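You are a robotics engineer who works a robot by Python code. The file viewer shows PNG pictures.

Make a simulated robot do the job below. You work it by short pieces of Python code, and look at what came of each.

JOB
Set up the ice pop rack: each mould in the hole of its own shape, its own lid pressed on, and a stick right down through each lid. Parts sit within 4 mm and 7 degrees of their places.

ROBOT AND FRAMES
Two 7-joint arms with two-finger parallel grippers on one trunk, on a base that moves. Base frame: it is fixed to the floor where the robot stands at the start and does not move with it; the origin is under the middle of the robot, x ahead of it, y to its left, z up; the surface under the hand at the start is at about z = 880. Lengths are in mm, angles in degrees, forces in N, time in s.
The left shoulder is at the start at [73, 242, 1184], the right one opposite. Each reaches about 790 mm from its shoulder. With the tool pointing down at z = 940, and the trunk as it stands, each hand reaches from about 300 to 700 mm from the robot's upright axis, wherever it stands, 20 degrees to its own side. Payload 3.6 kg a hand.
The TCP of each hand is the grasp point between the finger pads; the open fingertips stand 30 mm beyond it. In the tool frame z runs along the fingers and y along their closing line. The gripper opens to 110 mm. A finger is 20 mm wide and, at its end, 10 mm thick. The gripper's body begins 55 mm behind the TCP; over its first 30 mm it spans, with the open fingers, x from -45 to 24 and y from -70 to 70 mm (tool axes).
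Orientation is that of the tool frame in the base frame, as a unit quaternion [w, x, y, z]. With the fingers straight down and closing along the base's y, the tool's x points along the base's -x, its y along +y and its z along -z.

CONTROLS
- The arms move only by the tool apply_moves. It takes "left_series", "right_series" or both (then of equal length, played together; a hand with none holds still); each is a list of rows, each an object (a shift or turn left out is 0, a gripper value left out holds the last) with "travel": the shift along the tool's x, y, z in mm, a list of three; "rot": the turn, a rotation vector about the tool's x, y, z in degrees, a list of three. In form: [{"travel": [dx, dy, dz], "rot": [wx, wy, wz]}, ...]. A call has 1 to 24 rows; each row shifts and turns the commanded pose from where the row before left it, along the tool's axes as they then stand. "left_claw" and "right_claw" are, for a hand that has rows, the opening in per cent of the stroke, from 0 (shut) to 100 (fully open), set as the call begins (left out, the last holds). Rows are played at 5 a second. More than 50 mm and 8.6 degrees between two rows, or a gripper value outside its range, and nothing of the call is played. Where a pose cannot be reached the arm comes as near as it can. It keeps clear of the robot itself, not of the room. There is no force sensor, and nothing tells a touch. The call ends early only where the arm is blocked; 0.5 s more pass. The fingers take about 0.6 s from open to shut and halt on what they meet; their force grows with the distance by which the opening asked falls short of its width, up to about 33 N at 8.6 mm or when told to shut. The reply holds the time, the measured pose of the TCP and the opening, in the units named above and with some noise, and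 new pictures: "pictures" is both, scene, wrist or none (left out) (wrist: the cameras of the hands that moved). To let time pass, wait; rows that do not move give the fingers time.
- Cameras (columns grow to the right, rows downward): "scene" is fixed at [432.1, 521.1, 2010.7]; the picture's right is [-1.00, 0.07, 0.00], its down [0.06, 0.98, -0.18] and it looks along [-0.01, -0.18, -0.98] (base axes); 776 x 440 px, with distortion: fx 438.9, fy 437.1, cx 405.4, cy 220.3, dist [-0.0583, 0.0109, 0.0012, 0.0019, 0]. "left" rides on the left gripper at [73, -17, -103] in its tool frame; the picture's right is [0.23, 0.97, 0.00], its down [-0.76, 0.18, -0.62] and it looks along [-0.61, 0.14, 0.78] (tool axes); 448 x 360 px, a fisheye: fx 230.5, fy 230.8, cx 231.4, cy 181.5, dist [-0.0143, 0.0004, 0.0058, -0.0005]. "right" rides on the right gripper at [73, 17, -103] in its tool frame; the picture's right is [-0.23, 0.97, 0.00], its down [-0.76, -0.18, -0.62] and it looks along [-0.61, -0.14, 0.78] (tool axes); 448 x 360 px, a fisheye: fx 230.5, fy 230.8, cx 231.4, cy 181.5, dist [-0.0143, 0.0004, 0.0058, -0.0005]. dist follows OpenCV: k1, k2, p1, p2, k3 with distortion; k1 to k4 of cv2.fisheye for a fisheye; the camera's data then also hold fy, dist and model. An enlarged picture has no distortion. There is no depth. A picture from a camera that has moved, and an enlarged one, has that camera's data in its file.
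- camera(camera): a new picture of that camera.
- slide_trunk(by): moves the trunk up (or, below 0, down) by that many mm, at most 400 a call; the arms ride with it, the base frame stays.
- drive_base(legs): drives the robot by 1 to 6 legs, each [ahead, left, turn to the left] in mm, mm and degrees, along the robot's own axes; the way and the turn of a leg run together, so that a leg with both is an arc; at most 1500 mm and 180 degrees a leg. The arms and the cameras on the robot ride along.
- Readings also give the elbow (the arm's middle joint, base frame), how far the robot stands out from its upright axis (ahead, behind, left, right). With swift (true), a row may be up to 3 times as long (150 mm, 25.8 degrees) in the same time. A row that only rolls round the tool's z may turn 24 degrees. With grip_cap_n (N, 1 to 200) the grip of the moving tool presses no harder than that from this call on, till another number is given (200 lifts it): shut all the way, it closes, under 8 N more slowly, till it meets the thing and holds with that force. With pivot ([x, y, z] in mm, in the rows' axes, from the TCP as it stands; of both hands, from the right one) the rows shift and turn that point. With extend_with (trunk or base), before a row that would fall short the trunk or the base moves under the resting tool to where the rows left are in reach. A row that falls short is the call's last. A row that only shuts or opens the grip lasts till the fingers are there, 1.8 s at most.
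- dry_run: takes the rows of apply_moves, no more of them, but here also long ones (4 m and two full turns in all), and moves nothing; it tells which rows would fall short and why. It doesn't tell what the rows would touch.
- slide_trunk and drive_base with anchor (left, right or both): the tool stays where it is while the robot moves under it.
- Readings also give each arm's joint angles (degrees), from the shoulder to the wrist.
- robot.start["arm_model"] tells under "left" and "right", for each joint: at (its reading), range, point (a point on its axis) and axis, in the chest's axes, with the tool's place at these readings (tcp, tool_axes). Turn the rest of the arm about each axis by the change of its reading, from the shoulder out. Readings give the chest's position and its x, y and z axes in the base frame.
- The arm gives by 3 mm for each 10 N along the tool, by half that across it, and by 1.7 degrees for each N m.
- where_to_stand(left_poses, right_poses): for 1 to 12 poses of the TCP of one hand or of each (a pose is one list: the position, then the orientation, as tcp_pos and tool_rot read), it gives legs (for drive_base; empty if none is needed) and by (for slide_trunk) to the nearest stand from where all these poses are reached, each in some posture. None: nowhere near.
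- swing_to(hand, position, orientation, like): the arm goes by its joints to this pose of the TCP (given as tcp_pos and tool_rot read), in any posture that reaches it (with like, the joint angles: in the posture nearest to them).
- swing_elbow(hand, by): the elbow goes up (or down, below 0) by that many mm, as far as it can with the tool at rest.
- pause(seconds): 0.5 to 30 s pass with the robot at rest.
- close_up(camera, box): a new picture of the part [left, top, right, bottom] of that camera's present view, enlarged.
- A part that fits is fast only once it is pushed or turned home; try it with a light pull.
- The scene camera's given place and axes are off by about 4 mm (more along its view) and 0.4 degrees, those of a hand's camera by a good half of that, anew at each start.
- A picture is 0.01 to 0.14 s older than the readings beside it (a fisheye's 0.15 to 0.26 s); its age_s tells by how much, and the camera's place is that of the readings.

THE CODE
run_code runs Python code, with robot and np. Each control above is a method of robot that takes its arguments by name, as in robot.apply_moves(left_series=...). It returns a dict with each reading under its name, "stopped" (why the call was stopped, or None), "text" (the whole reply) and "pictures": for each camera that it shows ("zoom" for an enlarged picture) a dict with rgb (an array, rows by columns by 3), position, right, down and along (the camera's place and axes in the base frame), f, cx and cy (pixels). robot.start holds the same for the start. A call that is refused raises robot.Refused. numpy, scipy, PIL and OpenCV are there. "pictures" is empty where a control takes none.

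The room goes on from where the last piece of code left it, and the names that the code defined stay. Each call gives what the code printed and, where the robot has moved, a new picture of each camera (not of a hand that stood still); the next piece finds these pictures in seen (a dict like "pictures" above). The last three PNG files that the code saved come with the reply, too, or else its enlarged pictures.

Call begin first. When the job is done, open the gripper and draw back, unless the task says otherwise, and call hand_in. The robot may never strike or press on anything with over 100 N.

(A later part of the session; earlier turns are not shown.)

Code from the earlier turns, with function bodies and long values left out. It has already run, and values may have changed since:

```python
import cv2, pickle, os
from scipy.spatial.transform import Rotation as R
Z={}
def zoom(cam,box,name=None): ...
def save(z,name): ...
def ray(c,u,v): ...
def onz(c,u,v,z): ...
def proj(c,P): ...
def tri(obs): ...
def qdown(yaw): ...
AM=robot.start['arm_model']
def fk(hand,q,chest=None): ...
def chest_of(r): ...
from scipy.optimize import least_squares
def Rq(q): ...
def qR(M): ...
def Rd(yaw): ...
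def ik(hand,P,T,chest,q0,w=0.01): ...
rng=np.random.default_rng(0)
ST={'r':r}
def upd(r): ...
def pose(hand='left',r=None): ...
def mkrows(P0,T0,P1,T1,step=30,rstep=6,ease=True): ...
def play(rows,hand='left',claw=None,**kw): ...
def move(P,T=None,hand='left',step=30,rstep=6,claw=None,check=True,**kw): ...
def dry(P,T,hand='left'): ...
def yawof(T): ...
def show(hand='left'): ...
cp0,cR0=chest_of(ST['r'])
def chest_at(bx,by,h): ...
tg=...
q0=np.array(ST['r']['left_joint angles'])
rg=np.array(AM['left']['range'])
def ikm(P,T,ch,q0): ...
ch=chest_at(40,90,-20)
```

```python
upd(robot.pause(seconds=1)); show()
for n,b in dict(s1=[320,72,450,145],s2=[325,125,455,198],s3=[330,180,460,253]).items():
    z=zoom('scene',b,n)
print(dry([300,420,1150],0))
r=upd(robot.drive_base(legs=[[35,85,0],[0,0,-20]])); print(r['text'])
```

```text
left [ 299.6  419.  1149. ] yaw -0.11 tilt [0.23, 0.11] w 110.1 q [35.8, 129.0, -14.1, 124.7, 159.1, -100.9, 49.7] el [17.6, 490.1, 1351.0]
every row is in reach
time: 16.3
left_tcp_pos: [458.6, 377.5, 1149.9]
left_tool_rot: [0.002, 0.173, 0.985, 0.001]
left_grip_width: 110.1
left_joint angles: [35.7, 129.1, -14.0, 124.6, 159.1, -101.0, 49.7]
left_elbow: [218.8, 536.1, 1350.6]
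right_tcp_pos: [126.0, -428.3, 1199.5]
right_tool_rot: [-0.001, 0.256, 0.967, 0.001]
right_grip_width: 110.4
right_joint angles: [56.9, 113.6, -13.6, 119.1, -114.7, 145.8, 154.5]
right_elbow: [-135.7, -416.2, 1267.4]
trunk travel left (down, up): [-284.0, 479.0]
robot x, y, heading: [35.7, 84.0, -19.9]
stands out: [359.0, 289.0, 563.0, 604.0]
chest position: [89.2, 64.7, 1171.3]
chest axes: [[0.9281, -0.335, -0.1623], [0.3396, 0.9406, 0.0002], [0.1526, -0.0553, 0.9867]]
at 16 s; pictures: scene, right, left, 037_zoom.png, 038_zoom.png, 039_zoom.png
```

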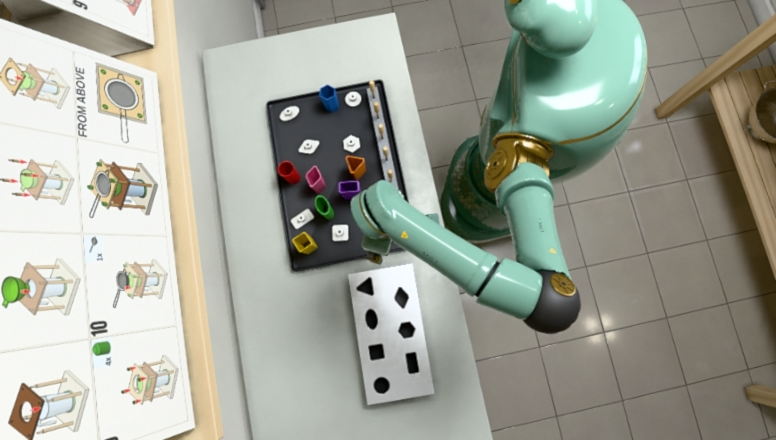

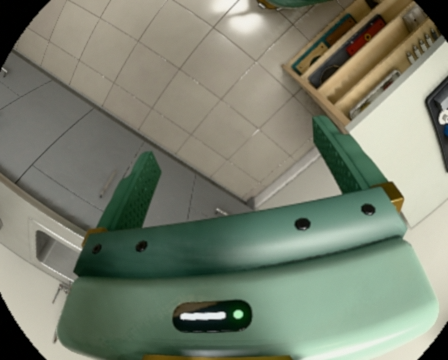

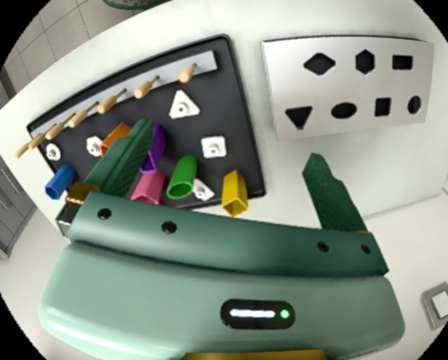

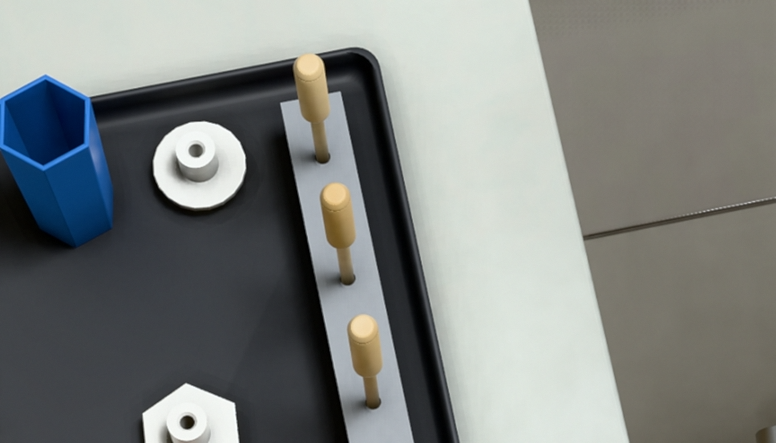

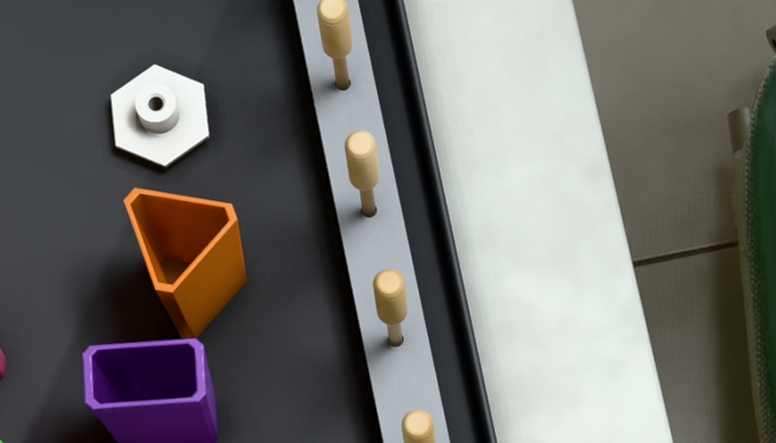

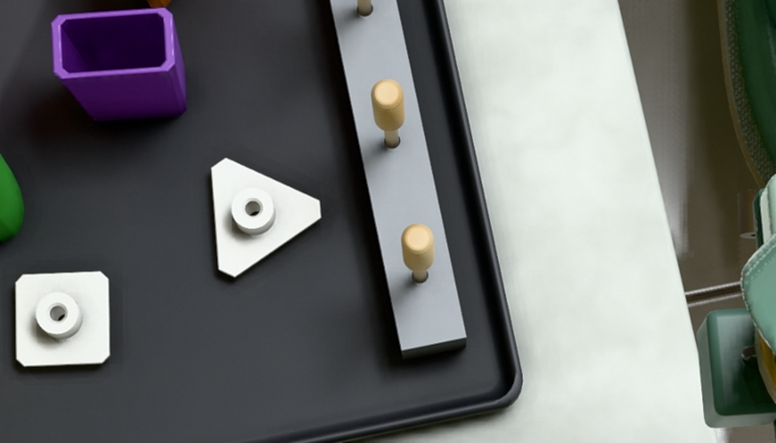

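```python
move([520,480,1150],0); show()
ch=chest_of(ST['r']); qn=np.array(ST['r']['left_joint angles'])
qb,e=ikm(np.array([520,480,1150.]),Rd(0),ch,np.array([120,90,-100,105,135,-110,70.])); print(qb,e)
for s in np.linspace(0,1,7):
    P,T,pts=fk('left',qn+(qb-qn)*s,ch); print(P,T[:,2],pts[3])
```

```text
left [ 521.   477.8 1147.3] yaw 0.11 tilt [-0.23, -0.0] w 110.1 q [30.9, 127.1, -23.0, 102.9, 156.6, -103.5, 49.4] el [237.4, 541.6, 1343.5]
[  41.9  112.8  -19.1  102.9  156.1 -124.7   68.3] 0.011682755339972234
[ 519.5  479.4 1149.4] [-0. -0. -1.] [ 237.1  540.2 1345.3]
[ 518.   479.4 1149. ] [-0. -0. -1.] [ 238.3  547.3 1334.3]
[ 517.2  479.4 1148.7] [-0. -0. -1.] [ 240.   553.7 1323.1]
[ 516.9  479.5 1148.7] [-0. -0. -1.] [ 242.4  559.5 1311.8]
[ 517.3  479.6 1148.9] [-0. -0. -1.] [ 245.3  564.5 1300.5]
[ 518.3  479.8 1149.3] [-0. -0. -1.] [ 248.8  568.9 1289.2]
[ 520.  480. 1150.] [ 0. -0. -1.] [ 252.9  572.5 1278. ]
at 19 s; pictures: scene, left
```

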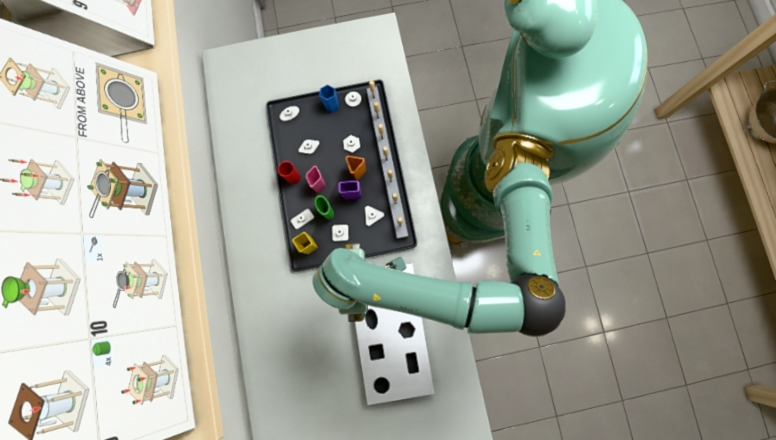

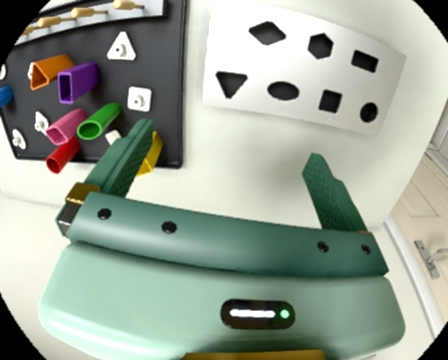

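```python
qb,e=ik('left',np.array([620,300,1130.]),Rd(0),ch,np.array([115,55,-100,95,140,-110,100.])); print(qb,e)
for s in np.linspace(0,1,9):
    P,T,pts=fk('left',qn+(qb-qn)*s,ch); print(P,T[:,2],pts[3])
```

```text
[ 128.9   64.2 -102.1   92.7  151.2 -131.1   96.3] 0.0012601217913346102
[ 519.5  479.4 1149.4] [-0. -0. -1.] [ 237.1  540.2 1345.3]
[ 513.3  494.5 1118.8] [-0.  -0.1 -1. ] [ 230.4  568.4 1297.6]
[ 517.2  488.5 1086.6] [-0.  -0.2 -1. ] [ 239.3  584.1 1250.3]
[ 530.   465.4 1060.9] [-0.1 -0.3 -0.9] [ 262.1  587.6 1210.3]
[ 548.5  431.1 1047.2] [-0.1 -0.4 -0.9] [ 295.   580.3 1183.2]
[ 569.   391.9 1047.7] [-0.1 -0.3 -0.9] [ 332.7  564.3 1172.7]
[ 588.8  353.9 1062.3] [-0.1 -0.3 -1. ] [ 369.1  542.  1180.2]
[ 606.1  322.2 1090. ] [-0.1 -0.1 -1. ] [ 398.2  516.3 1204.9]
[ 620.  300. 1130.] [-0. -0. -1.] [ 415.1  489.6 1243.5]
at 19 s; pictures: none, as the robot has not moved
```

```python
r=upd(robot.swing_to(hand='left',position=[620,300,1135],orientation=qdown(0),like=[float(x) for x in qb])); print(r['text'])
```

```text
time: 22.2
left_tcp_pos: [620.5, 299.6, 1135.2]
left_tool_rot: [0.0, 0.0, 1.0, 0.001]
left_grip_width: 110.1
left_joint angles: [130.0, 63.8, -102.3, 92.3, 152.7, -132.4, 97.2]
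left_elbow: [413.8, 487.2, 1247.4]
right_tcp_pos: [128.5, -426.5, 1199.0]
right_tool_rot: [-0.002, 0.256, 0.967, 0.001]
right_grip_width: 110.4
right_joint angles: [56.8, 113.6, -13.5, 119.1, -114.8, 145.8, 154.5]
right_elbow: [-135.8, -418.5, 1267.3]
trunk travel left (down, up): [-284.0, 479.0]
robot x, y, heading: [35.8, 84.0, -19.8]
stands out: [531.0, 289.0, 576.0, 604.0]
chest position: [89.7, 64.8, 1171.3]
chest axes: [[0.9284, -0.334, -0.1627], [0.3385, 0.941, -0.0001], [0.1531, -0.055, 0.9867]]
at 22 s; pictures: scene, left
```

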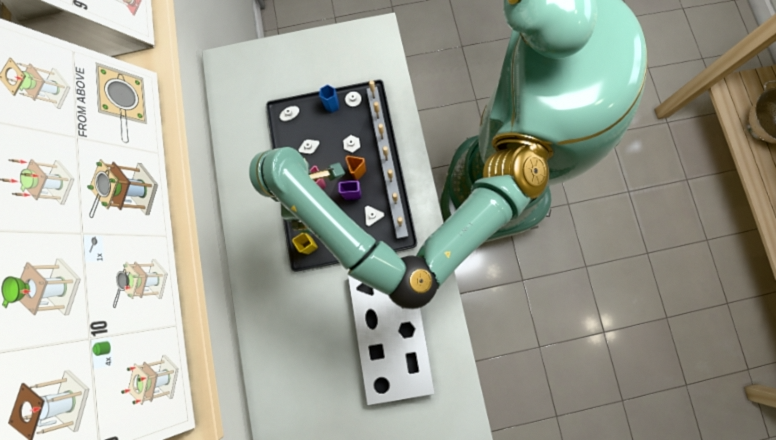

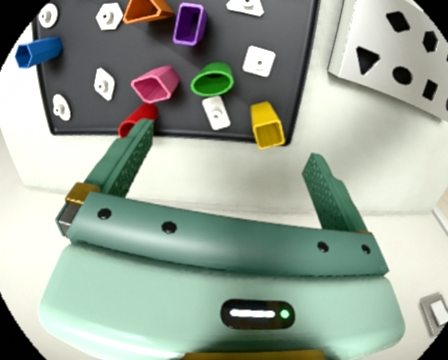

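```python
move([520,480,1080],0); show()
move([490,530,1020],5); upd(robot.pause(seconds=0.7)); show()
c=robot.camera(camera='left')['pictures']['left']
print({k:v for k,v in c.items() if k!='rgb'})
z=zoom('left',[130,20,330,180]); print(z['rgb'].shape,{k:(v.tolist() if hasattr(v,'tolist') else v) for k,v in z.items() if k!='rgb'})
```

```text
left [ 520.1  479.7 1079.3] yaw -0.11 tilt [-0.0, -0.11] w 110.1 q [132.3, 100.0, -98.7, 109.2, 156.2, -151.9, 93.4] el [277.8, 587.8, 1150.6]
left [ 488.5  531.7 1019.6] yaw 5.16 tilt [-0.22, -0.12] w 110.1 q [126.0, 111.5, -100.9, 110.5, 137.3, -136.3, 75.5] el [219.2, 595.5, 1130.4]
{'position': array([ 417.7,  509. , 1123.9]), 'right': array([-0.3,  0.9, -0. ]), 'down': array([0.7, 0.2, 0.6]), 'along': array([ 0.6,  0.2, -0.8]), 'f': 230.5, 'cx': 231.4, 'cy': 181.5, 'fy': 230.8, 'dist': array([-0.,  0.,  0., -0.]), 'model': 'fisheye', 'age_s': 0.177}
(448, 448, 3) {'position': [417.7, 509.0, 1123.9], 'right': [-0.3126, 0.9499, -0.0013], 'down': [0.7457, 0.2462, 0.6192], 'along': [0.5885, 0.1926, -0.7852], 'f': 388.8, 'cx': 227.6, 'cy': 406.1, 'age_s': 0.177}
at 27 s; pictures: scene, left, 051_zoom.png
```

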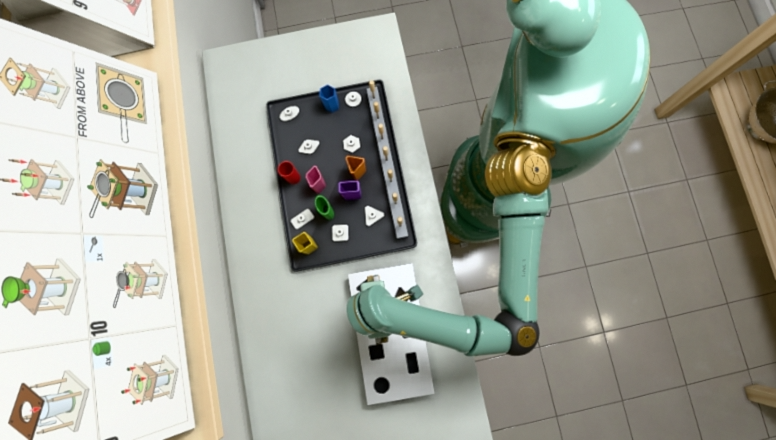

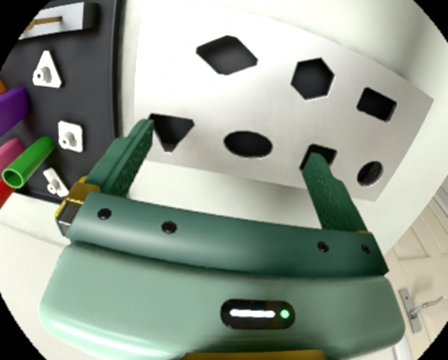

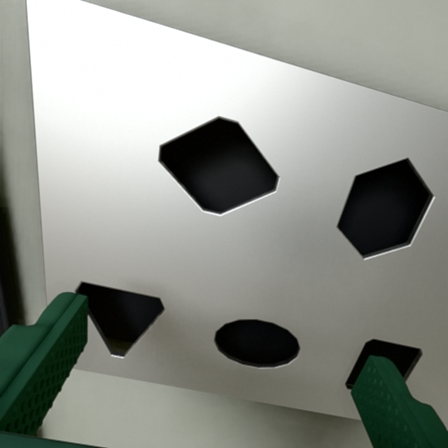

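```python
z=zoom('left',[190,18,265,93]); print(z['f'],z['cx'],z['cy'])
z2=zoom('left',[275,42,350,117])
z3=zoom('left',[210,106,285,181])
save(cv2.resize(np.hstack([z['rgb'],z2['rgb'],z3['rgb']]),None,fx=1.2,fy=1.2,interpolation=cv2.INTER_CUBIC),'a.png')
```

```text
947.5 244.1 830.9
at 27 s; pictures: a.png
```

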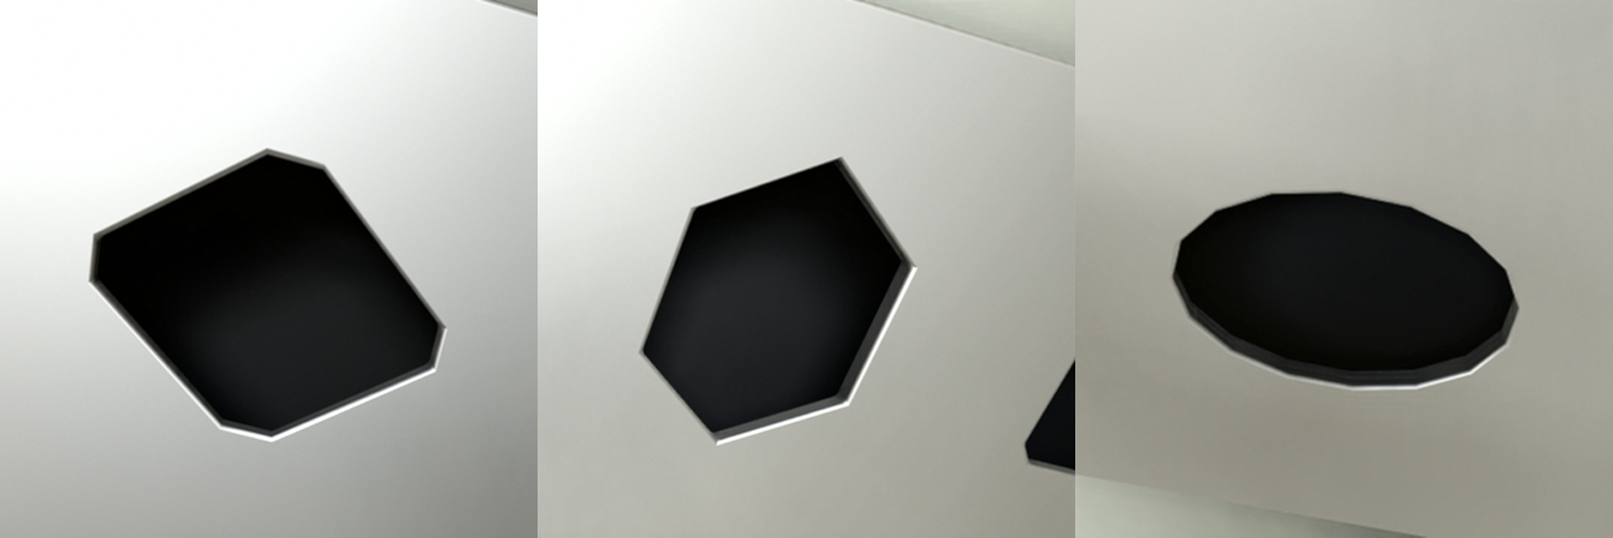

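```python
from scipy import ndimage as ndi
def rays(c,uv):
    uv=np.atleast_2d(uv).astype(float)
    assert c.get('model') is None
    d=np.outer((uv[:,0]-c['cx'])/c['f'],c['right'])+np.outer((uv[:,1]-c['cy'])/c['f'],c['down'])+np.array(c['along'])
    return d
def back(c,uv,z):
    d=rays(c,uv); o=np.array(c['position']); return o+d*((z-o[2])/d[:,2])[:,None]
def samp(c,P,img=None):
    uv=proj(c,P.reshape(-1,3)); img=c['rgb'] if img is None else img
    if img.ndim==2: return ndi.map_coordinates(img.astype(float),[uv[:,1],uv[:,0]],order=1,cval=np.nan).reshape(P.shape[:-1])
    return np.stack([ndi.map_coordinates(img[...,k].astype(float),[uv[:,1],uv[:,0]],order=1,cval=np.nan) for k in range(3)],-1).reshape(P.shape[:-1]+(3,))
def rect(c,ctr,half=35,res=0.15):
    # picture up = +x, picture left = +y
    s=np.arange(-half,half,res); X,Y=np.meshgrid(-s,-s,indexing='ij')
    P=np.stack([X+ctr[0],Y+ctr[1],np.full_like(X,ctr[2])],-1)
    return np.nan_to_num(samp(c,P)).astype(np.uint8)
def hole_contour(c,ctr,n=120):
    ctr=np.array(ctr,float)
    a=np.arange(n)*2*np.pi/n; rr=np.arange(8,36,0.05)
    P=ctr+np.stack([np.outer(np.cos(a),rr),np.outer(np.sin(a),rr),np.zeros((n,len(rr)))],-1)
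    C=samp(c,P); I=C.mean(-1); out=[]
    for i in range(n):
        p=I[i]
        if np.nanmin(p[:20])>60: return None
        k=np.where(p>95)[0]
        if len(k)==0: return None
        k=k[0]; kb=k+50
        if kb+12>=len(p) or np.isnan(p[kb+12]): return None
        if np.max(C[i,:kb+12,1]-C[i,:kb+12,0])>18: return None
        bg=p[kb:kb+12].mean(); dev=np.abs(p[:kb]-bg)
        j=np.where(dev>25)[0][-1]
        pk=dev[max(0,j-8):j+1].max(); th=max(pk/2,15); j=np.where(dev>th)[0][-1]
        out.append(P[i,j])
    return proj(c,np.array(out))
def centroid(P):
    x,y=P[:,0]-P[:,0].mean(),P[:,1]-P[:,1].mean();x1,y1=np.roll(x,-1),np.roll(y,-1);cr=x*y1-x1*y;A=cr.sum()/2
    return np.array([((x+x1)*cr).sum()/6/A+P[:,0].mean(),((y+y1)*cr).sum()/6/A+P[:,1].mean()]),abs(A)
HS=dict(tri=('r1',223,174),dia=('r1',427,238),oval=('r1',248,368),hex=('r2',429,192),sq=('r2',249,326),rect=('r3',462,149),round=('r3',279,285))
H0={};SC={}
for n,(k,u,v) in HS.items():
    p=onz(Z[k],u,v,921); uv=hole_contour(Z[k],p); SC[n]=(Z[k],uv)
    cc,A=centroid(back(Z[k],uv,921)); H0[n]=np.r_[cc,921]; print(n,cc,A)
for n,zz in dict(dia=z,hex=z2,oval=z3).items():
    uv=hole_contour(zz,H0[n]); print(n,None if uv is None else centroid(back(zz,uv,921)))
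save(np.hstack([rect(z,H0['dia']),rect(z2,H0['hex']),rect(z3,H0['oval'])]),'a.png')
```

```text
tri [525.3 478.7] 1283.7782482912296
dia [441.2 509.8] 1247.9758740758975
oval [517.5 557.1] 1254.1608683204408
hex [433.4 588.1] 1286.6017987824548
sq [509.5 635.3] 1329.6360031377749
rect [425.5 666.1] 1355.925675410045
round [502.  713.6] 1250.5338160331346
dia (array([442.4, 513. ]), np.float64(1331.4027911464473))
hex (array([434.5, 592.9]), np.float64(1354.1096087857784))
oval (array([520.4, 561.1]), np.float64(1280.5846182815737))
at 27 s; pictures: a.png
```

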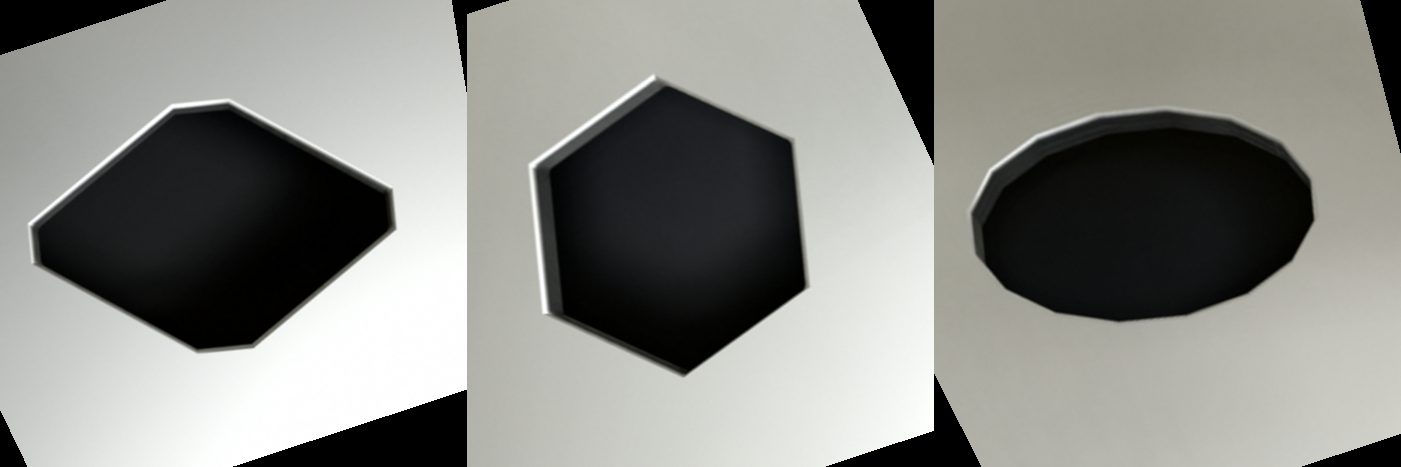

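```python
def settle(t=0.6): return upd(robot.pause(seconds=t))
def wcam(): return robot.camera(camera='left')['pictures']['left']
def zoom_at(c,P,size=75):
    u,v=proj(c,P)[0]; 
    l=int(round(np.clip(u-size/2,0,448-size))); t=int(round(np.clip(v-size/2,0,360-size)))
    return zoom('left',[l,t,l+size,t+size])
CAL=[]
def calview():
    settle(); c=wcam(); P,T=pose(); rec=dict(P=P,T=T,c=c,obs={},q=ST['r']['left_joint angles'])
    for n,h in H0.items():
        h=h+np.array([1.5,3,0]); u,v=proj(c,h)[0]
        if not(50<u<400 and 30<v<215): continue
        dist=np.linalg.norm(h-c['position']); size=int(max(75,230*85/dist))
        z=zoom_at(c,h,size); 
        try: uv=hole_contour(z,h)
        except Exception as e: uv=None
        if uv is not None: rec['obs'][n]=(z,uv)
    CAL.append(rec); print(np.round(P,1),'yaw %.1f'%yawof(T),rec['q'],{n:np.round(centroid(back(z,uv,921))[0]-H0[n][:2],1).tolist() for n,(z,uv) in rec['obs'].items()})
def goto(P,T,**kw):
    t=dry(P,T)
    if 'every row is in reach' not in t: print('skip',P,t); return False
    move(P,T,**kw); return True
calview()
for P,y in [([500,600,1000],5),([500,680,1000],5),([450,600,985],5),([500,600,1000],-40),([480,600,1000],45)]:
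    if goto(P,y): calview()
save(CAL[-1]['c'],'a.png')
```

```text
[ 488.5  531.7 1019.6] yaw 5.2 [126.0, 111.5, -100.9, 110.5, 137.3, -136.3, 75.5] {'dia': [1.1, 3.2], 'oval': [2.7, 3.8], 'hex': [1.0, 4.8], 'rect': [1.0, 5.9], 'round': [2.5, 6.4]}
[ 501.6  598.5 1000.2] yaw 5.0 [130.6, 112.2, -104.7, 97.2, 129.5, -133.9, 59.5] {'tri': [3.5, -0.4], 'hex': [2.0, 2.9], 'sq': [4.1, 3.6], 'rect': [1.8, 4.6]}
[ 500.   680.4 1001.2] yaw 5.0 [139.2, 110.8, -107.5, 78.5, 123.2, -136.2, 43.2] {'oval': [4.3, -0.9], 'sq': [4.3, 0.9], 'round': [4.2, 2.6]}
[447.5 598.9 983.3] yaw 4.9 [128.9, 122.4, -101.2, 106.5, 130.7, -137.3, 60.7] {'dia': [3.2, 0.4], 'oval': [3.9, 1.0], 'hex': [3.1, 2.8], 'sq': [0.4, 3.2], 'rect': [2.9, 4.8]}
[502.  601.7 999.3] yaw -40.1 [134.0, 112.1, -106.3, 96.0, 131.1, -137.8, 16.2] {'hex': [1.9, -3.5], 'sq': [3.6, -2.9], 'round': [3.3, -1.2]}
[ 479.2  599.7 1000.8] yaw 45.0 [114.1, 115.3, -93.2, 101.1, 130.0, -125.5, 94.4] {'tri': [-0.4, 3.4], 'oval': [-0.2, 5.0], 'hex': [-1.8, 5.9], 'sq': [-0.2, 6.5]}
at 41 s; pictures: scene, left, a.png
```

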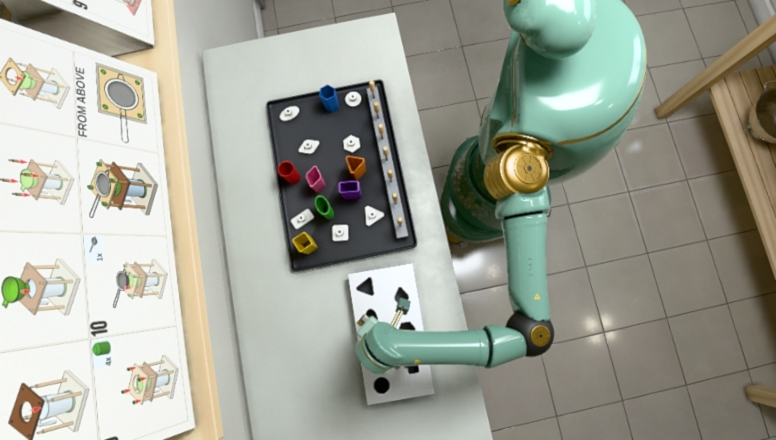

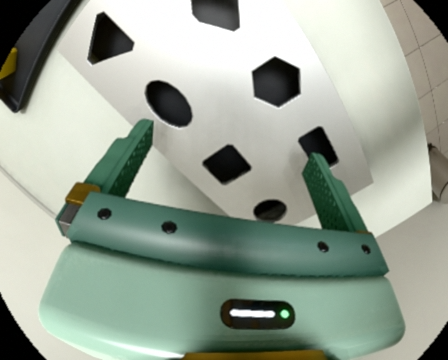

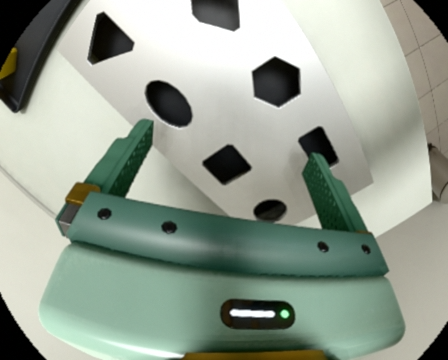

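```python
def Rt(yaw,rx=0,ry=0): return Rd(yaw)@R.from_rotvec(np.radians([rx,ry,0])).as_matrix()
for P,T in [([480,580,1000],Rt(90)),([480,640,1010],Rt(100)),([480,600,1030],Rt(30,20,0)),([480,600,1030],Rt(5,-20,0)),([520,600,1000],Rt(5,0,20)),([480,600,1000],Rt(5,0,-22)),([480,620,1000],Rt(-85)),([480,560,1010],Rt(-100)),([470,560,1070],Rt(0))]:
    if goto(P,T): calview()
```

```text
[ 480.3  580.9 1000.2] yaw 90.0 [106.6, 114.5, -91.0, 104.4, 128.7, -119.2, 140.0] {'dia': [-7.6, 3.8], 'oval': [-5.2, 5.0], 'hex': [-7.7, 6.3], 'sq': [-5.1, 7.5]}
[ 482.   638.4 1008.7] yaw 100.1 [106.3, 113.8, -88.9, 92.2, 128.9, -121.1, 139.6] {'hex': [-5.7, 3.8], 'sq': [-4.5, 4.6], 'round': [-4.7, 5.9]}
[ 477.4  601.6 1031.8] yaw 30.3 [124.5, 119.2, -92.0, 93.6, 143.2, -127.7, 73.5] {'tri': [1.2, -1.3], 'oval': [2.2, -0.0], 'hex': [0.8, 0.9], 'sq': [2.2, 1.2], 'rect': [0.7, 1.8]}
[ 481.   598.8 1029.8] yaw 4.9 [113.0, 111.8, -91.2, 110.8, 125.1, -141.7, 73.2] {'tri': [2.3, 1.5], 'dia': [1.4, 2.6], 'hex': [1.3, 4.1], 'sq': [2.9, 4.4], 'rect': [1.3, 5.0], 'round': [2.5, 5.6]}
[520.2 600.8 999.6] yaw 5.0 [103.4, 95.6, -91.4, 76.6, 149.9, -146.5, 65.2] {'tri': [-0.3, 0.6], 'dia': [-1.2, 1.3], 'hex': [-1.0, 2.0], 'sq': [-0.1, 2.3], 'rect': [-0.9, 2.7]}
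[ 479.2  599.7 1000.5] yaw 4.9 [129.2, 129.2, -96.8, 113.5, 111.7, -110.2, 43.1] {'hex': [4.4, 3.4], 'rect': [4.2, 6.2]}
[481.9 619.9 998.6] yaw -84.9 [129.2, 115.3, -100.6, 96.2, 131.6, -138.0, -32.3] {'sq': [0.9, -6.6]}
[ 479.1  560.9 1009.9] yaw -100.3 [125.3, 114.9, -98.5, 108.1, 136.5, -137.6, -35.1] {'hex': [-3.0, -5.6]}
[ 469.1  558.7 1071.2] yaw 0.2 [90.7, 115.7, -67.1, 107.8, 144.4, -128.8, 60.1] {'dia': [1.7, 1.0], 'oval': [2.9, 1.3], 'hex': [1.8, 2.2], 'sq': [2.9, 2.4], 'rect': [1.7, 3.2], 'round': [2.6, 3.0]}
at 70 s; pictures: scene, left, 198_zoom.png, 199_zoom.png, 200_zoom.png
```

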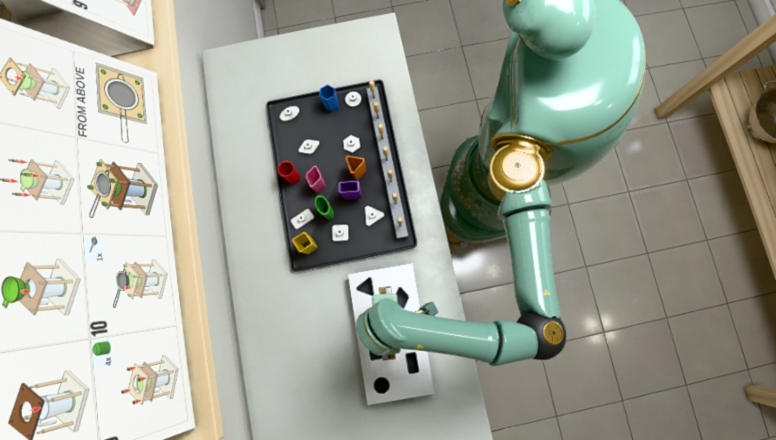

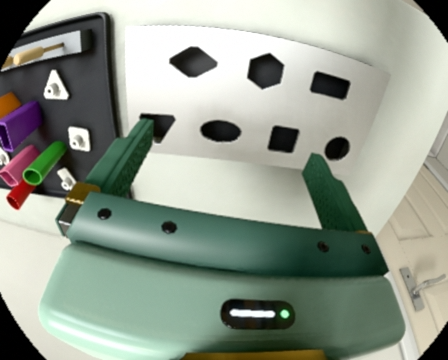

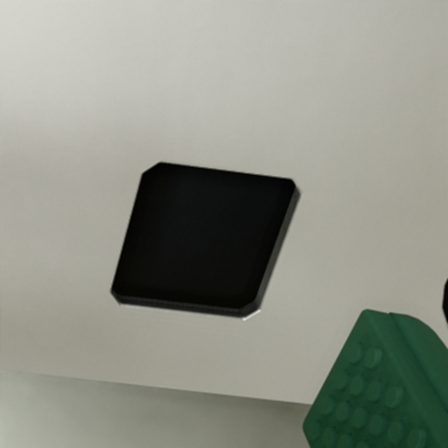

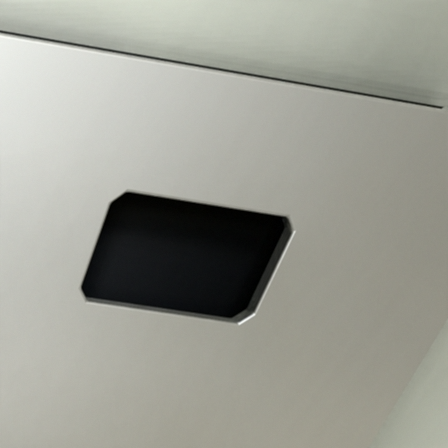

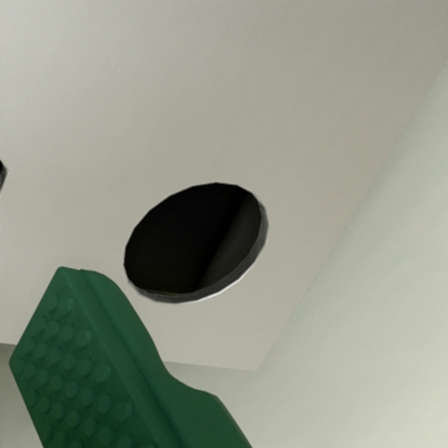

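```python
def camR(c):
    M=np.array([c['right'],c['down'],c['along']],float).T
    U,_,Vt=np.linalg.svd(M); return U@Vt
def corr(c,d):
    M=camR(c); c2=dict(c); M2=M@R.from_rotvec(np.radians(d[3:6])).as_matrix()
    c2['position']=np.array(c['position'])+M@d[:3]; c2['right'],c2['down'],c2['along']=M2.T
    return c2
names=list(H0)
def res(x,verbose=False):
    d=x[:6]; zr=x[6]; Hc=x[7:].reshape(-1,2); out=[]
    for i,rec in enumerate(CAL):
        row={}
        for n,(z,uv) in rec['obs'].items():
            cc,A=centroid(back(corr(z,d),uv,zr)); e=cc-Hc[names.index(n)]; out+=list(e); row[n]=np.round(e,2).tolist()+[round(A)]
        if verbose: print(i,row)
    return np.r_[out,d[:3]*0.03,d[3:]*0.3]
x0=np.r_[np.zeros(6),923,np.array([H0[n][:2] for n in names]).ravel()]
s=least_squares(res,x0,loss='soft_l1',f_scale=0.3)
np.set_printoptions(precision=2,suppress=True,linewidth=200)
print(s.x[:7]); print(dict(zip(names,s.x[7:].reshape(-1,2)))); _=res(s.x,True)
Ms=[rec['T'].T@camR(rec['c']) for rec in CAL]; RM=R.from_matrix(Ms).mean().as_matrix()
print(RM, np.mean([rec['T'].T@(rec['c']['position']-rec['P']) for rec in CAL],0), np.std([rec['T'].T@(rec['c']['position']-rec['P']) for rec in CAL],0))
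print([np.round(np.degrees(R.from_matrix(RM.T@m).magnitude()),2) for m in Ms])
```

```text
[ -1.78  -2.95  -5.05  -0.31   0.12   0.33 928.6 ]
{'tri': array([520.34, 478.97]), 'dia': array([437.59, 510.23]), 'oval': array([513.94, 556.42]), 'hex': array([430.53, 587.98]), 'sq': array([506.61, 634.16]), 'rect': array([423.07, 665.54]), 'round': array([499.65, 711.86])}
0 {'dia': [0.12, 0.52, 1258], 'oval': [0.1, 0.91, 1222], 'hex': [-0.15, 0.74, 1289], 'rect': [-0.15, 0.95, 1306], 'round': [-0.01, 1.82, 1211]}
1 {'tri': [0.92, -0.16, 1235], 'hex': [0.76, 0.24, 1293], 'sq': [1.01, 0.58, 1304], 'rect': [0.6, 0.47, 1341]}
2 {'oval': [0.49, 0.58, 1240], 'sq': [0.58, 0.11, 1319], 'round': [0.65, 0.23, 1210]}
3 {'dia': [0.1, -0.33, 1257], 'oval': [-1.2, -0.48, 1093], 'hex': [0.06, -0.12, 1297], 'sq': [-4.31, -0.21, 948], 'rect': [0.12, 0.28, 1318]}
4 {'hex': [0.26, -0.64, 1260], 'sq': [0.05, -0.67, 1310], 'round': [-0.25, -0.51, 1197]}
5 {'tri': [-0.24, 0.43, 1232], 'oval': [-0.59, 0.43, 1227], 'hex': [-0.24, 0.16, 1282], 'sq': [-0.51, 0.35, 1287]}
6 {'dia': [-0.44, -0.86, 1248], 'oval': [-0.1, -0.15, 1266], 'hex': [-0.83, 0.18, 1319], 'sq': [-0.16, 0.64, 1307]}
7 {'hex': [1.92, -0.18, 1269], 'sq': [1.3, 0.01, 1322], 'round': [1.04, -0.1, 1182]}
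8 {'tri': [-0.01, -1.84, 1214], 'oval': [0.22, -1.55, 1244], 'hex': [0.14, -1.78, 1286], 'sq': [0.22, -1.46, 1311], 'rect': [-0.08, -1.78, 1345]}
9 {'tri': [-1.19, 0.22, 1202], 'dia': [-0.42, 0.34, 1232], 'hex': [-0.45, -0.19, 1270], 'sq': [-0.89, -0.4, 1275], 'rect': [-0.33, -0.82, 1279], 'round': [-0.99, -0.53, 1196]}
10 {'tri': [0.29, 0.02, 1269], 'dia': [0.12, 0.36, 1196], 'hex': [0.1, -0.08, 1266], 'sq': [-0.26, -0.05, 1339], 'rect': [0.23, -0.3, 1323]}
11 {'hex': [-0.37, 0.31, 1269], 'rect': [-0.38, 0.07, 1292]}
12 {'sq': [0.0, 0.11, 1335]}
13 {'hex': [-0.05, 0.49, 1271]}
14 {'dia': [0.23, -0.3, 1252], 'oval': [0.14, -0.12, 1227], 'hex': [0.09, -0.19, 1286], 'sq': [0.11, 0.04, 1290], 'rect': [0.12, -0.02, 1327], 'round': [-0.07, 0.15, 1207]}
[[ 0.23 -0.76 -0.61]
 [ 0.97  0.18  0.14]
 [-0.   -0.62  0.78]] [  73.3   -16.75 -102.9 ] [0.48 0.88 1.07]
[np.float64(0.1), np.float64(0.18), np.float64(0.27), np.float64(0.15), np.float64(0.23), np.float64(0.08), np.float64(0.12), np.float64(0.1), np.float64(0.2), np.float64(0.16), np.float64(0.12), np.float64(0.03), np.float64(0.11), np.float64(0.16), np.float64(0.14)]
at 70 s; pictures: none, as the robot has not moved
```

```python
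for i,rec in enumerate(CAL):
    print(i,rec['T'].T@(rec['c']['position']-rec['P']), rec['c']['position']-rec['P']-rec['T']@np.array([73,-17,-103]), np.degrees(R.from_matrix(rec['T']@RM@camR(rec['c']).T).as_rotvec()),[np.round(z['position']-rec['c']['position'],1).tolist() for z,uv in rec['obs'].values()][-1:])
del CAL[3]['obs']['sq'], CAL[3]['obs']['oval']
def viaTCP(z,rec):
    c2=dict(z); M=rec['T']@RM; c2['position']=rec['P']+rec['T']@np.array([73.3,-16.75,-102.9]); c2['right'],c2['down'],c2['along']=M.T; return c2
def res2(x,verbose=False):
    d=x[:6]; zr=x[6]; Hc=x[7:].reshape(-1,2); out=[]
    for i,rec in enumerate(CAL):
        row={}
        for n,(z,uv) in rec['obs'].items():
            cc,A=centroid(back(corr(viaTCP(z,rec),d),uv,zr)); e=cc-Hc[names.index(n)]; out+=list(e); row[n]=np.round(e,2).tolist()
        if verbose: print(i,row)
    return np.r_[out,d[:3]*0.03,d[3:]*0.3]
s2=least_squares(res2,x0,loss='soft_l1',f_scale=0.3); print(s2.x[:7],s2.cost,s.cost); _=res2(s2.x,True)
```

```text
0 [  72.98  -16.43 -103.97] [-0.03  0.57  0.97] [ 0.05 -0.06  0.06] [[0.0, 0.0, 0.0]]
1 [  73.57  -16.77 -104.43] [-0.59  0.17  1.43] [-0.09  0.14 -0.08] [[0.0, 0.0, 0.0]]
2 [  73.1   -17.33 -101.4 ] [-0.06 -0.34 -1.6 ] [-0.21  0.16  0.04] [[0.0, 0.0, 0.0]]
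3 [  72.46  -16.42 -103.89] [0.48 0.63 0.89] [-0.1  -0.03 -0.11] [[0.0, 0.0, 0.0]]
4 [  72.94  -17.56 -104.01] [-0.31 -0.47  1.01] [ 0.14 -0.09 -0.16] [[0.0, 0.0, 0.0]]
5 [  73.18  -15.49 -101.88] [-1.2   0.94 -1.13] [-0.01  0.08 -0.01] [[0.0, 0.0, 0.0]]
6 [  73.51  -15.61 -104.15] [-1.39 -0.51  1.16] [-0.08 -0.09  0.02] [[0.0, 0.0, 0.0]]
7 [  72.6   -16.61 -103.07] [-0.45  0.33  0.07] [ 0.09 -0.02 -0.03] [[0.0, 0.0, 0.0]]
8 [  73.91  -16.98 -101.48] [-0.53 -0.9  -1.43] [0.12 0.12 0.11] [[0.0, 0.0, 0.0]]
9 [  74.18  -16.77 -101.37] [-1.24  0.67 -1.45] [0.07 0.12 0.08] [[0.0, 0.0, 0.0]]
10 [  73.19  -17.15 -102.29] [-0.4  -0.18 -0.61] [-0.09 -0.05  0.05] [[0.0, 0.0, 0.0]]
11 [  73.8   -15.27 -102.13] [-0.56  1.69 -1.1 ] [-0.02 -0.02  0.01] [[0.0, 0.0, 0.0]]
12 [  73.71  -18.29 -103.95] [-1.35  0.6   0.95] [-0.1  -0.03  0.03] [[0.0, 0.0, 0.0]]
13 [  72.83  -18.31 -102.97] [-1.32  0.06 -0.03] [-0.16 -0.01 -0.01] [[0.0, 0.0, 0.0]]
14 [  73.55  -16.2  -102.58] [-0.55  0.8  -0.43] [ 0.05 -0.12  0.05] [[0.0, 0.0, 0.0]]
[ -1.69  -0.61  -4.21   0.18   0.01   0.49 928.68] 5.892253929801038 10.70567460275283
0 {'dia': [-0.22, 0.69], 'oval': [-0.83, 0.49], 'hex': [-0.57, 0.39], 'rect': [-0.32, 0.29], 'round': [-0.8, 0.24]}
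1 {'tri': [-0.4, 0.58], 'hex': [0.31, 0.06], 'sq': [-0.12, -0.34], 'rect': [0.6, -0.22]}
2 {'oval': [0.19, -0.45], 'sq': [0.06, -0.02], 'round': [0.02, 0.46]}
3 {'dia': [-1.05, -0.66], 'hex': [-1.04, -0.98], 'rect': [-0.59, -1.09]}
4 {'hex': [0.21, 0.36], 'sq': [-0.14, -0.11], 'round': [0.19, -0.24]}
5 {'tri': [0.52, -0.28], 'oval': [-0.11, 0.05], 'hex': [-0.28, 0.18], 'sq': [-0.16, 0.21]}
6 {'dia': [0.15, 0.09], 'oval': [0.09, 0.18], 'hex': [0.06, 0.14], 'sq': [0.13, 0.02]}
7 {'hex': [0.76, 0.2], 'sq': [0.32, 0.32], 'round': [0.29, -0.29]}
8 {'tri': [-0.25, -0.36], 'oval': [-0.09, 0.05], 'hex': [-0.46, 0.15], 'sq': [-0.04, 0.51], 'rect': [-0.39, 0.64]}
9 {'tri': [-0.09, 0.08], 'dia': [0.18, -0.05], 'hex': [-0.31, -0.07], 'sq': [-0.5, 0.05], 'rect': [-0.31, 0.06], 'round': [-0.84, 0.18]}
10 {'tri': [0.54, 0.1], 'dia': [-0.08, 0.34], 'hex': [-0.2, 0.06], 'sq': [-0.28, 0.15], 'rect': [0.18, 0.02]}
11 {'hex': [0.37, -0.8], 'rect': [0.55, 0.0]}
12 {'sq': [0.5, -1.13]}
13 {'hex': [0.44, -0.76]}
14 {'dia': [0.49, -0.55], 'oval': [0.32, -0.58], 'hex': [0.24, -0.49], 'sq': [0.31, -0.29], 'rect': [0.47, -0.1], 'round': [0.21, -0.27]}
at 70 s; pictures: none, as the robot has not moved
```

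```python
TG=[None]+[(np.array(P,float),Rd(y)) for P,y in [([500,600,1000],5),([500,680,1000],5),([450,600,985],5),([500,600,1000],-40),([480,600,1000],45)]]+[(np.array(P,float),T) for P,T in [([480,580,1000],Rt(90)),([480,640,1010],Rt(100)),([480,600,1030],Rt(30,20,0)),([480,600,1030],Rt(5,-20,0)),([520,600,1000],Rt(5,0,20)),([480,600,1000],Rt(5,0,-22)),([480,620,1000],Rt(-85)),([480,560,1010],Rt(-100)),([470,560,1070],Rt(0))]]
def cmdseq(e):
    P=CAL[0]['P']+e[:3]; T=R.from_rotvec(np.radians(e[3:])).as_matrix()@CAL[0]['T']; out=[(P,T)]
    for i in range(1,len(CAL)):
        Pm,Tm=CAL[i-1]['P'],CAL[i-1]['T']; Pt,Tt=TG[i]
        P=P+T@Tm.T@(Pt-Pm); T=T@Tm.T@Tt; out.append((P,T))
    return out
def f(e):
    return np.concatenate([np.r_[rec['P']-P,3*np.degrees(R.from_matrix(rec['T']@T.T).as_rotvec())] for rec,(P,T) in zip(CAL,cmdseq(e))])
se=least_squares(f,np.zeros(6)); CM=cmdseq(se.x); print(se.x)
mount=np.array([73.3,-16.75,-102.9])
for i,(rec,(P,T)) in enumerate(zip(CAL,CM)):
    Tc=camR(rec['c'])@RM.T; Pc=rec['c']['position']-Tc@mount
    print(i,'tcp-cmd',rec['P']-P,np.degrees(R.from_matrix(rec['T']@T.T).as_rotvec()),'cam-cmd',Pc-P,np.degrees(R.from_matrix(Tc@T.T).as_rotvec()))
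def viaPose(z,P,T):
    c2=dict(z); M=T@RM; c2['position']=P+T@mount; c2['right'],c2['down'],c2['along']=M.T; return c2
def res3(x,w,verbose=False):
    d=x[:6]; zr=x[6]; Hc=x[7:21].reshape(-1,2); out=[]
    for i,rec in enumerate(CAL):
        Pk,Tk=CM[i]; Tc=camR(rec['c'])@RM.T; Pc=rec['c']['position']-Tc@mount
        P=Pk+w[0]*(rec['P']-Pk)+w[1]*(Pc-Pk)
        T=R.from_rotvec(w[2]*R.from_matrix(rec['T']@Tk.T).as_rotvec()+w[3]*R.from_matrix(Tc@Tk.T).as_rotvec()).as_matrix()@Tk
        row={}
        for n,(z,uv) in rec['obs'].items():
            cc,A=centroid(back(corr(viaPose(z,P,T),d),uv,zr)); e=cc-Hc[names.index(n)]; out+=list(e); row[n]=np.round(e,2).tolist()
        if verbose: print(i,row)
    return np.r_[out,d[:3]*0.03,d[3:]*0.3]
for w in [(0,0,0,0),(1,0,1,0),(0,1,0,1),(.5,.5,.5,.5)]:
    s3=least_squares(res3,s2.x,args=(w,),loss='soft_l1',f_scale=0.3); print(w,s3.cost,s3.x[:7])
s4=least_squares(lambda x:res3(x[:21],x[21:]),np.r_[s2.x,.3,.3,.3,.3],loss='soft_l1',f_scale=0.3); print(s4.cost,s4.x[:7],s4.x[21:]); _=res3(s4.x[:21],s4.x[21:],True)
```

```text
[ 1.02 -0.84 -0.04  0.14 -0.18  0.1 ]
0 tcp-cmd [-1.02  0.84  0.04] [-0.14  0.18 -0.1 ] cam-cmd [-0.81  1.02  1.01] [-0.19  0.24 -0.15]
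1 tcp-cmd [ 0.64 -0.73  0.04] [ 0.1   0.07 -0.05] cam-cmd [ 0.58 -0.52  1.78] [ 0.19 -0.06  0.03]
2 tcp-cmd [ 0.71 -0.32  1.38] [-0.01 -0.04 -0.01] cam-cmd [ 1.28 -0.56  0.18] [ 0.2  -0.21 -0.05]
3 tcp-cmd [-1.79 -1.42 -0.34] [-0.   -0.27 -0.08] cam-cmd [-1.09 -0.71  0.65] [ 0.1  -0.24  0.03]
4 tcp-cmd [ 0.14  0.21 -0.79] [ 0.15  0.16 -0.21] cam-cmd [-0.17 -0.73  0.3 ] [ 0.01  0.25 -0.05]
5 tcp-cmd [-0.67 -0.01  0.07] [ 0.03 -0.14 -0.18] cam-cmd [-1.34  0.98 -0.9 ] [ 0.04 -0.22 -0.18]
6 tcp-cmd [-0.43  0.88  0.26] [ 0.19  0.02 -0.18] cam-cmd [-1.71  0.82  1.65] [ 0.27  0.11 -0.2 ]
7 tcp-cmd [ 1.76 -0.75 -0.84] [ 0.28 -0.05 -0.04] cam-cmd [ 1.43 -0.27 -0.78] [ 0.19 -0.03 -0.02]
8 tcp-cmd [-0.89  0.75  0.77] [-0.04  0.04  0.3 ] cam-cmd [-0.8  -0.53 -0.36] [-0.16 -0.08  0.19]
9 tcp-cmd [ 0.12 -0.44  0.57] [-0.1   0.21  0.22] cam-cmd [-0.53 -0.21 -0.8 ] [-0.17  0.1   0.14]
10 tcp-cmd [0.2  0.46 0.02] [-0.02 -0.18  0.22] cam-cmd [ 0.04  0.22 -0.59] [ 0.07 -0.12  0.17]
11 tcp-cmd [-0.59  0.01  0.39] [-0.04 -0.1   0.12] cam-cmd [-0.92  1.47 -0.54] [-0.02 -0.08  0.11]
12 tcp-cmd [ 1.27 -0.09 -1.02] [-0.21  0.05  0.22] cam-cmd [-0.4   0.35 -0.1 ] [-0.11  0.08  0.2 ]
13 tcp-cmd [ 0.61  0.84 -0.9 ] [-0.19  0.22 -0.08] cam-cmd [-1.02  0.94 -1.03] [-0.04  0.23 -0.07]
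14 tcp-cmd [-0.07 -0.24  0.34] [-0.08 -0.13  0.15] cam-cmd [-0.52  0.15 -0.16] [-0.13 -0.01  0.1 ]
(0, 0, 0, 0) 6.9781229156539775 [ -1.47  -0.52  -6.68  -0.05   0.1   -0.1  930.04]
(1, 0, 1, 0) 5.892253929742793 [ -1.69  -0.61  -4.21   0.18   0.01   0.49 928.68]
(0, 1, 0, 1) 9.004966721891954 [ -1.99  -2.95  -4.66  -0.27   0.15   0.41 928.69]
(0.5, 0.5, 0.5, 0.5) 5.026543939510379 [ -1.76  -1.63  -4.82  -0.05   0.04   0.46 928.83]
2.634217586102927 [ -1.63  -0.84  -5.41   0.     0.06   0.26 929.28] [0.41 0.2  0.23 0.32]
0 {'dia': [0.06, 0.45], 'oval': [-0.32, 0.61], 'hex': [-0.21, 0.36], 'rect': [-0.25, 0.15], 'round': [-0.25, 0.49]}
1 {'tri': [-0.1, 0.56], 'hex': [0.17, 0.37], 'sq': [-0.12, 0.15], 'rect': [0.15, -0.01]}
2 {'oval': [-0.02, 0.03], 'sq': [-0.08, 0.12], 'round': [0.06, 0.28]}
3 {'dia': [-0.1, -0.07], 'hex': [-0.11, 0.04], 'rect': [-0.03, 0.06]}
4 {'hex': [0.24, -0.15], 'sq': [-0.04, -0.33], 'round': [0.04, -0.46]}
5 {'tri': [0.82, -0.01], 'oval': [0.08, 0.31], 'hex': [-0.05, 0.23], 'sq': [-0.02, 0.43]}
6 {'dia': [0.22, -0.61], 'oval': [0.22, -0.12], 'hex': [0.07, -0.23], 'sq': [0.18, -0.1]}
7 {'hex': [0.31, 0.32], 'sq': [-0.02, 0.55], 'round': [0.03, 0.14]}
8 {'tri': [-0.3, -0.67], 'oval': [-0.05, -0.31], 'hex': [-0.18, -0.13], 'sq': [0.18, -0.05], 'rect': [-0.18, 0.02]}
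9 {'tri': [-0.27, 0.02], 'dia': [-0.02, 0.1], 'hex': [-0.09, -0.0], 'sq': [-0.19, -0.13], 'rect': [-0.03, -0.3], 'round': [-0.15, -0.2]}
10 {'tri': [0.35, -0.01], 'dia': [-0.28, 0.26], 'hex': [-0.16, 0.15], 'sq': [-0.18, 0.09], 'rect': [0.1, 0.05]}
11 {'hex': [-0.02, -0.44], 'rect': [0.02, -0.14]}
12 {'sq': [0.19, -0.78]}
13 {'hex': [0.03, -0.55]}
14 {'dia': [0.09, -0.28], 'oval': [0.03, -0.23], 'hex': [0.07, -0.09], 'sq': [0.13, -0.07], 'rect': [0.18, 0.09], 'round': [0.26, -0.2]}
at 70 s; pictures: none, as the robot has not moved
```

```python
DCAM=s4.x[:6].copy(); ZR=s4.x[6]; HOLE={n:np.r_[s4.x[7+2*i:9+2*i],ZR] for i,n in enumerate(names)}; print(HOLE)
CMD={'left':[CM[-1][0].copy(),CM[-1][1].copy()]}
LOG=[]
def orth(T):
    U,_,Vt=np.linalg.svd(T); return U@Vt
def move(P,T=None,hand='left',step=30,rstep=6,claw=None,**kw):
    P0,T0=CMD[hand]; P=np.array(P,float)
    if T is None: T=T0
    elif np.isscalar(T): T=Rd(T)
    rows=mkrows(P0,T0,P,T,step,rstep)
    r=play(rows,hand,claw,**kw); CMD[hand]=[P.copy(),orth(T)]
    Pm,Tm=pose(hand); LOG.append((P.copy(),Pm-P,np.degrees(R.from_matrix(Tm@T.T).as_rotvec())))
    return r
def rel(d,dyaw=0,**kw):
    P,T=CMD['left']; return move(P+np.array(d,float),R.from_euler('z',dyaw,degrees=True).as_matrix()@T,**kw)
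def fused(c,free=True):
    Pk,Tk=CMD['left']; Pm,Tm=pose(); Tc=camR(c)@RM.T; Pc=c['position']-Tc@mount
    w=(.4,.22,.25,.3) if free else (.6,.4,.5,.5)
    P=Pk+w[0]*(Pm-Pk)+w[1]*(Pc-Pk)
    T=R.from_rotvec(w[2]*R.from_matrix(Tm@Tk.T).as_rotvec()+w[3]*R.from_matrix(Tc@Tk.T).as_rotvec()).as_matrix()@Tk
    return P,T
def fix(z,free=True):
    P,T=fused(z,free); c=corr(viaPose(z,P,T),DCAM); c['P']=P; c['T']=T; c['raw']={k:z[k] for k in ('position','right','down','along')}; return c
def wc(free=True): return fix(wcam(),free)
def zat(c,P,mm=90,free=True):
    dist=np.linalg.norm(np.array(P)-c['position']); size=int(max(75,230*mm/dist))
    return fix(zoom_at(c,P,size),free)
def err():
    Pm,Tm=pose(); P,T=CMD['left']; print('cmd',P,'yaw %.2f'%yawof(T),'err',Pm-P,np.degrees(R.from_matrix(Tm@T.T).as_rotvec()),'w',ST['r']['left_grip_width'],'q',ST['r']['left_joint angles'],'elz',ST['r']['left_elbow'][2])
def sheet(ims,name='a.png',cols=3,scale=1):
    ims=[i['rgb'] if isinstance(i,dict) else i for i in ims]; h=max(i.shape[0] for i in ims); w=max(i.shape[1] for i in ims)
    rows=(len(ims)+cols-1)//cols; cols=min(cols,len(ims)); o=np.zeros((rows*h,cols*w,3),np.uint8)
    for k,i in enumerate(ims): o[k//cols*h:k//cols*h+i.shape[0],k%cols*w:k%cols*w+i.shape[1]]=i
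    if scale!=1: o=cv2.resize(o,None,fx=scale,fy=scale,interpolation=cv2.INTER_CUBIC)
    save(o,name)
goto([600,400,1080],0); goto([640,260,1070],0); settle(); err()
M0=dict(hex=(597,-22,965),round=(705,178,965),dia=(638,202,965),tri=(534,174,965),rect=(551,235,965),oval=(619,277,965),sq=(669,364,965))
c=wc(); V=[{n:zat(c,M0[n]) for n in ['round','dia','tri','rect','oval','sq']}]
sheet(list(V[0].values()))
```

```text
{'tri': array([521.32, 478.47, 929.28]), 'dia': array([438.49, 509.86, 929.28]), 'oval': array([514.92, 556.32, 929.28]), 'hex': array([431.28, 587.82, 929.28]), 'sq': array([507.42, 634.21, 929.28]), 'rect': array([423.74, 665.59, 929.28]), 'round': array([500.11, 712.23, 929.28])}
cmd [ 640.  260. 1070.] yaw -0.00 err [-0.5  0.7  0.4] [-0.23 -0.23  0.23] w 110.1 q [95.6, 58.5, -66.1, 92.3, 144.7, -142.8, 109.1] elz 1158.9
at 75 s; pictures: scene, left, a.png
```

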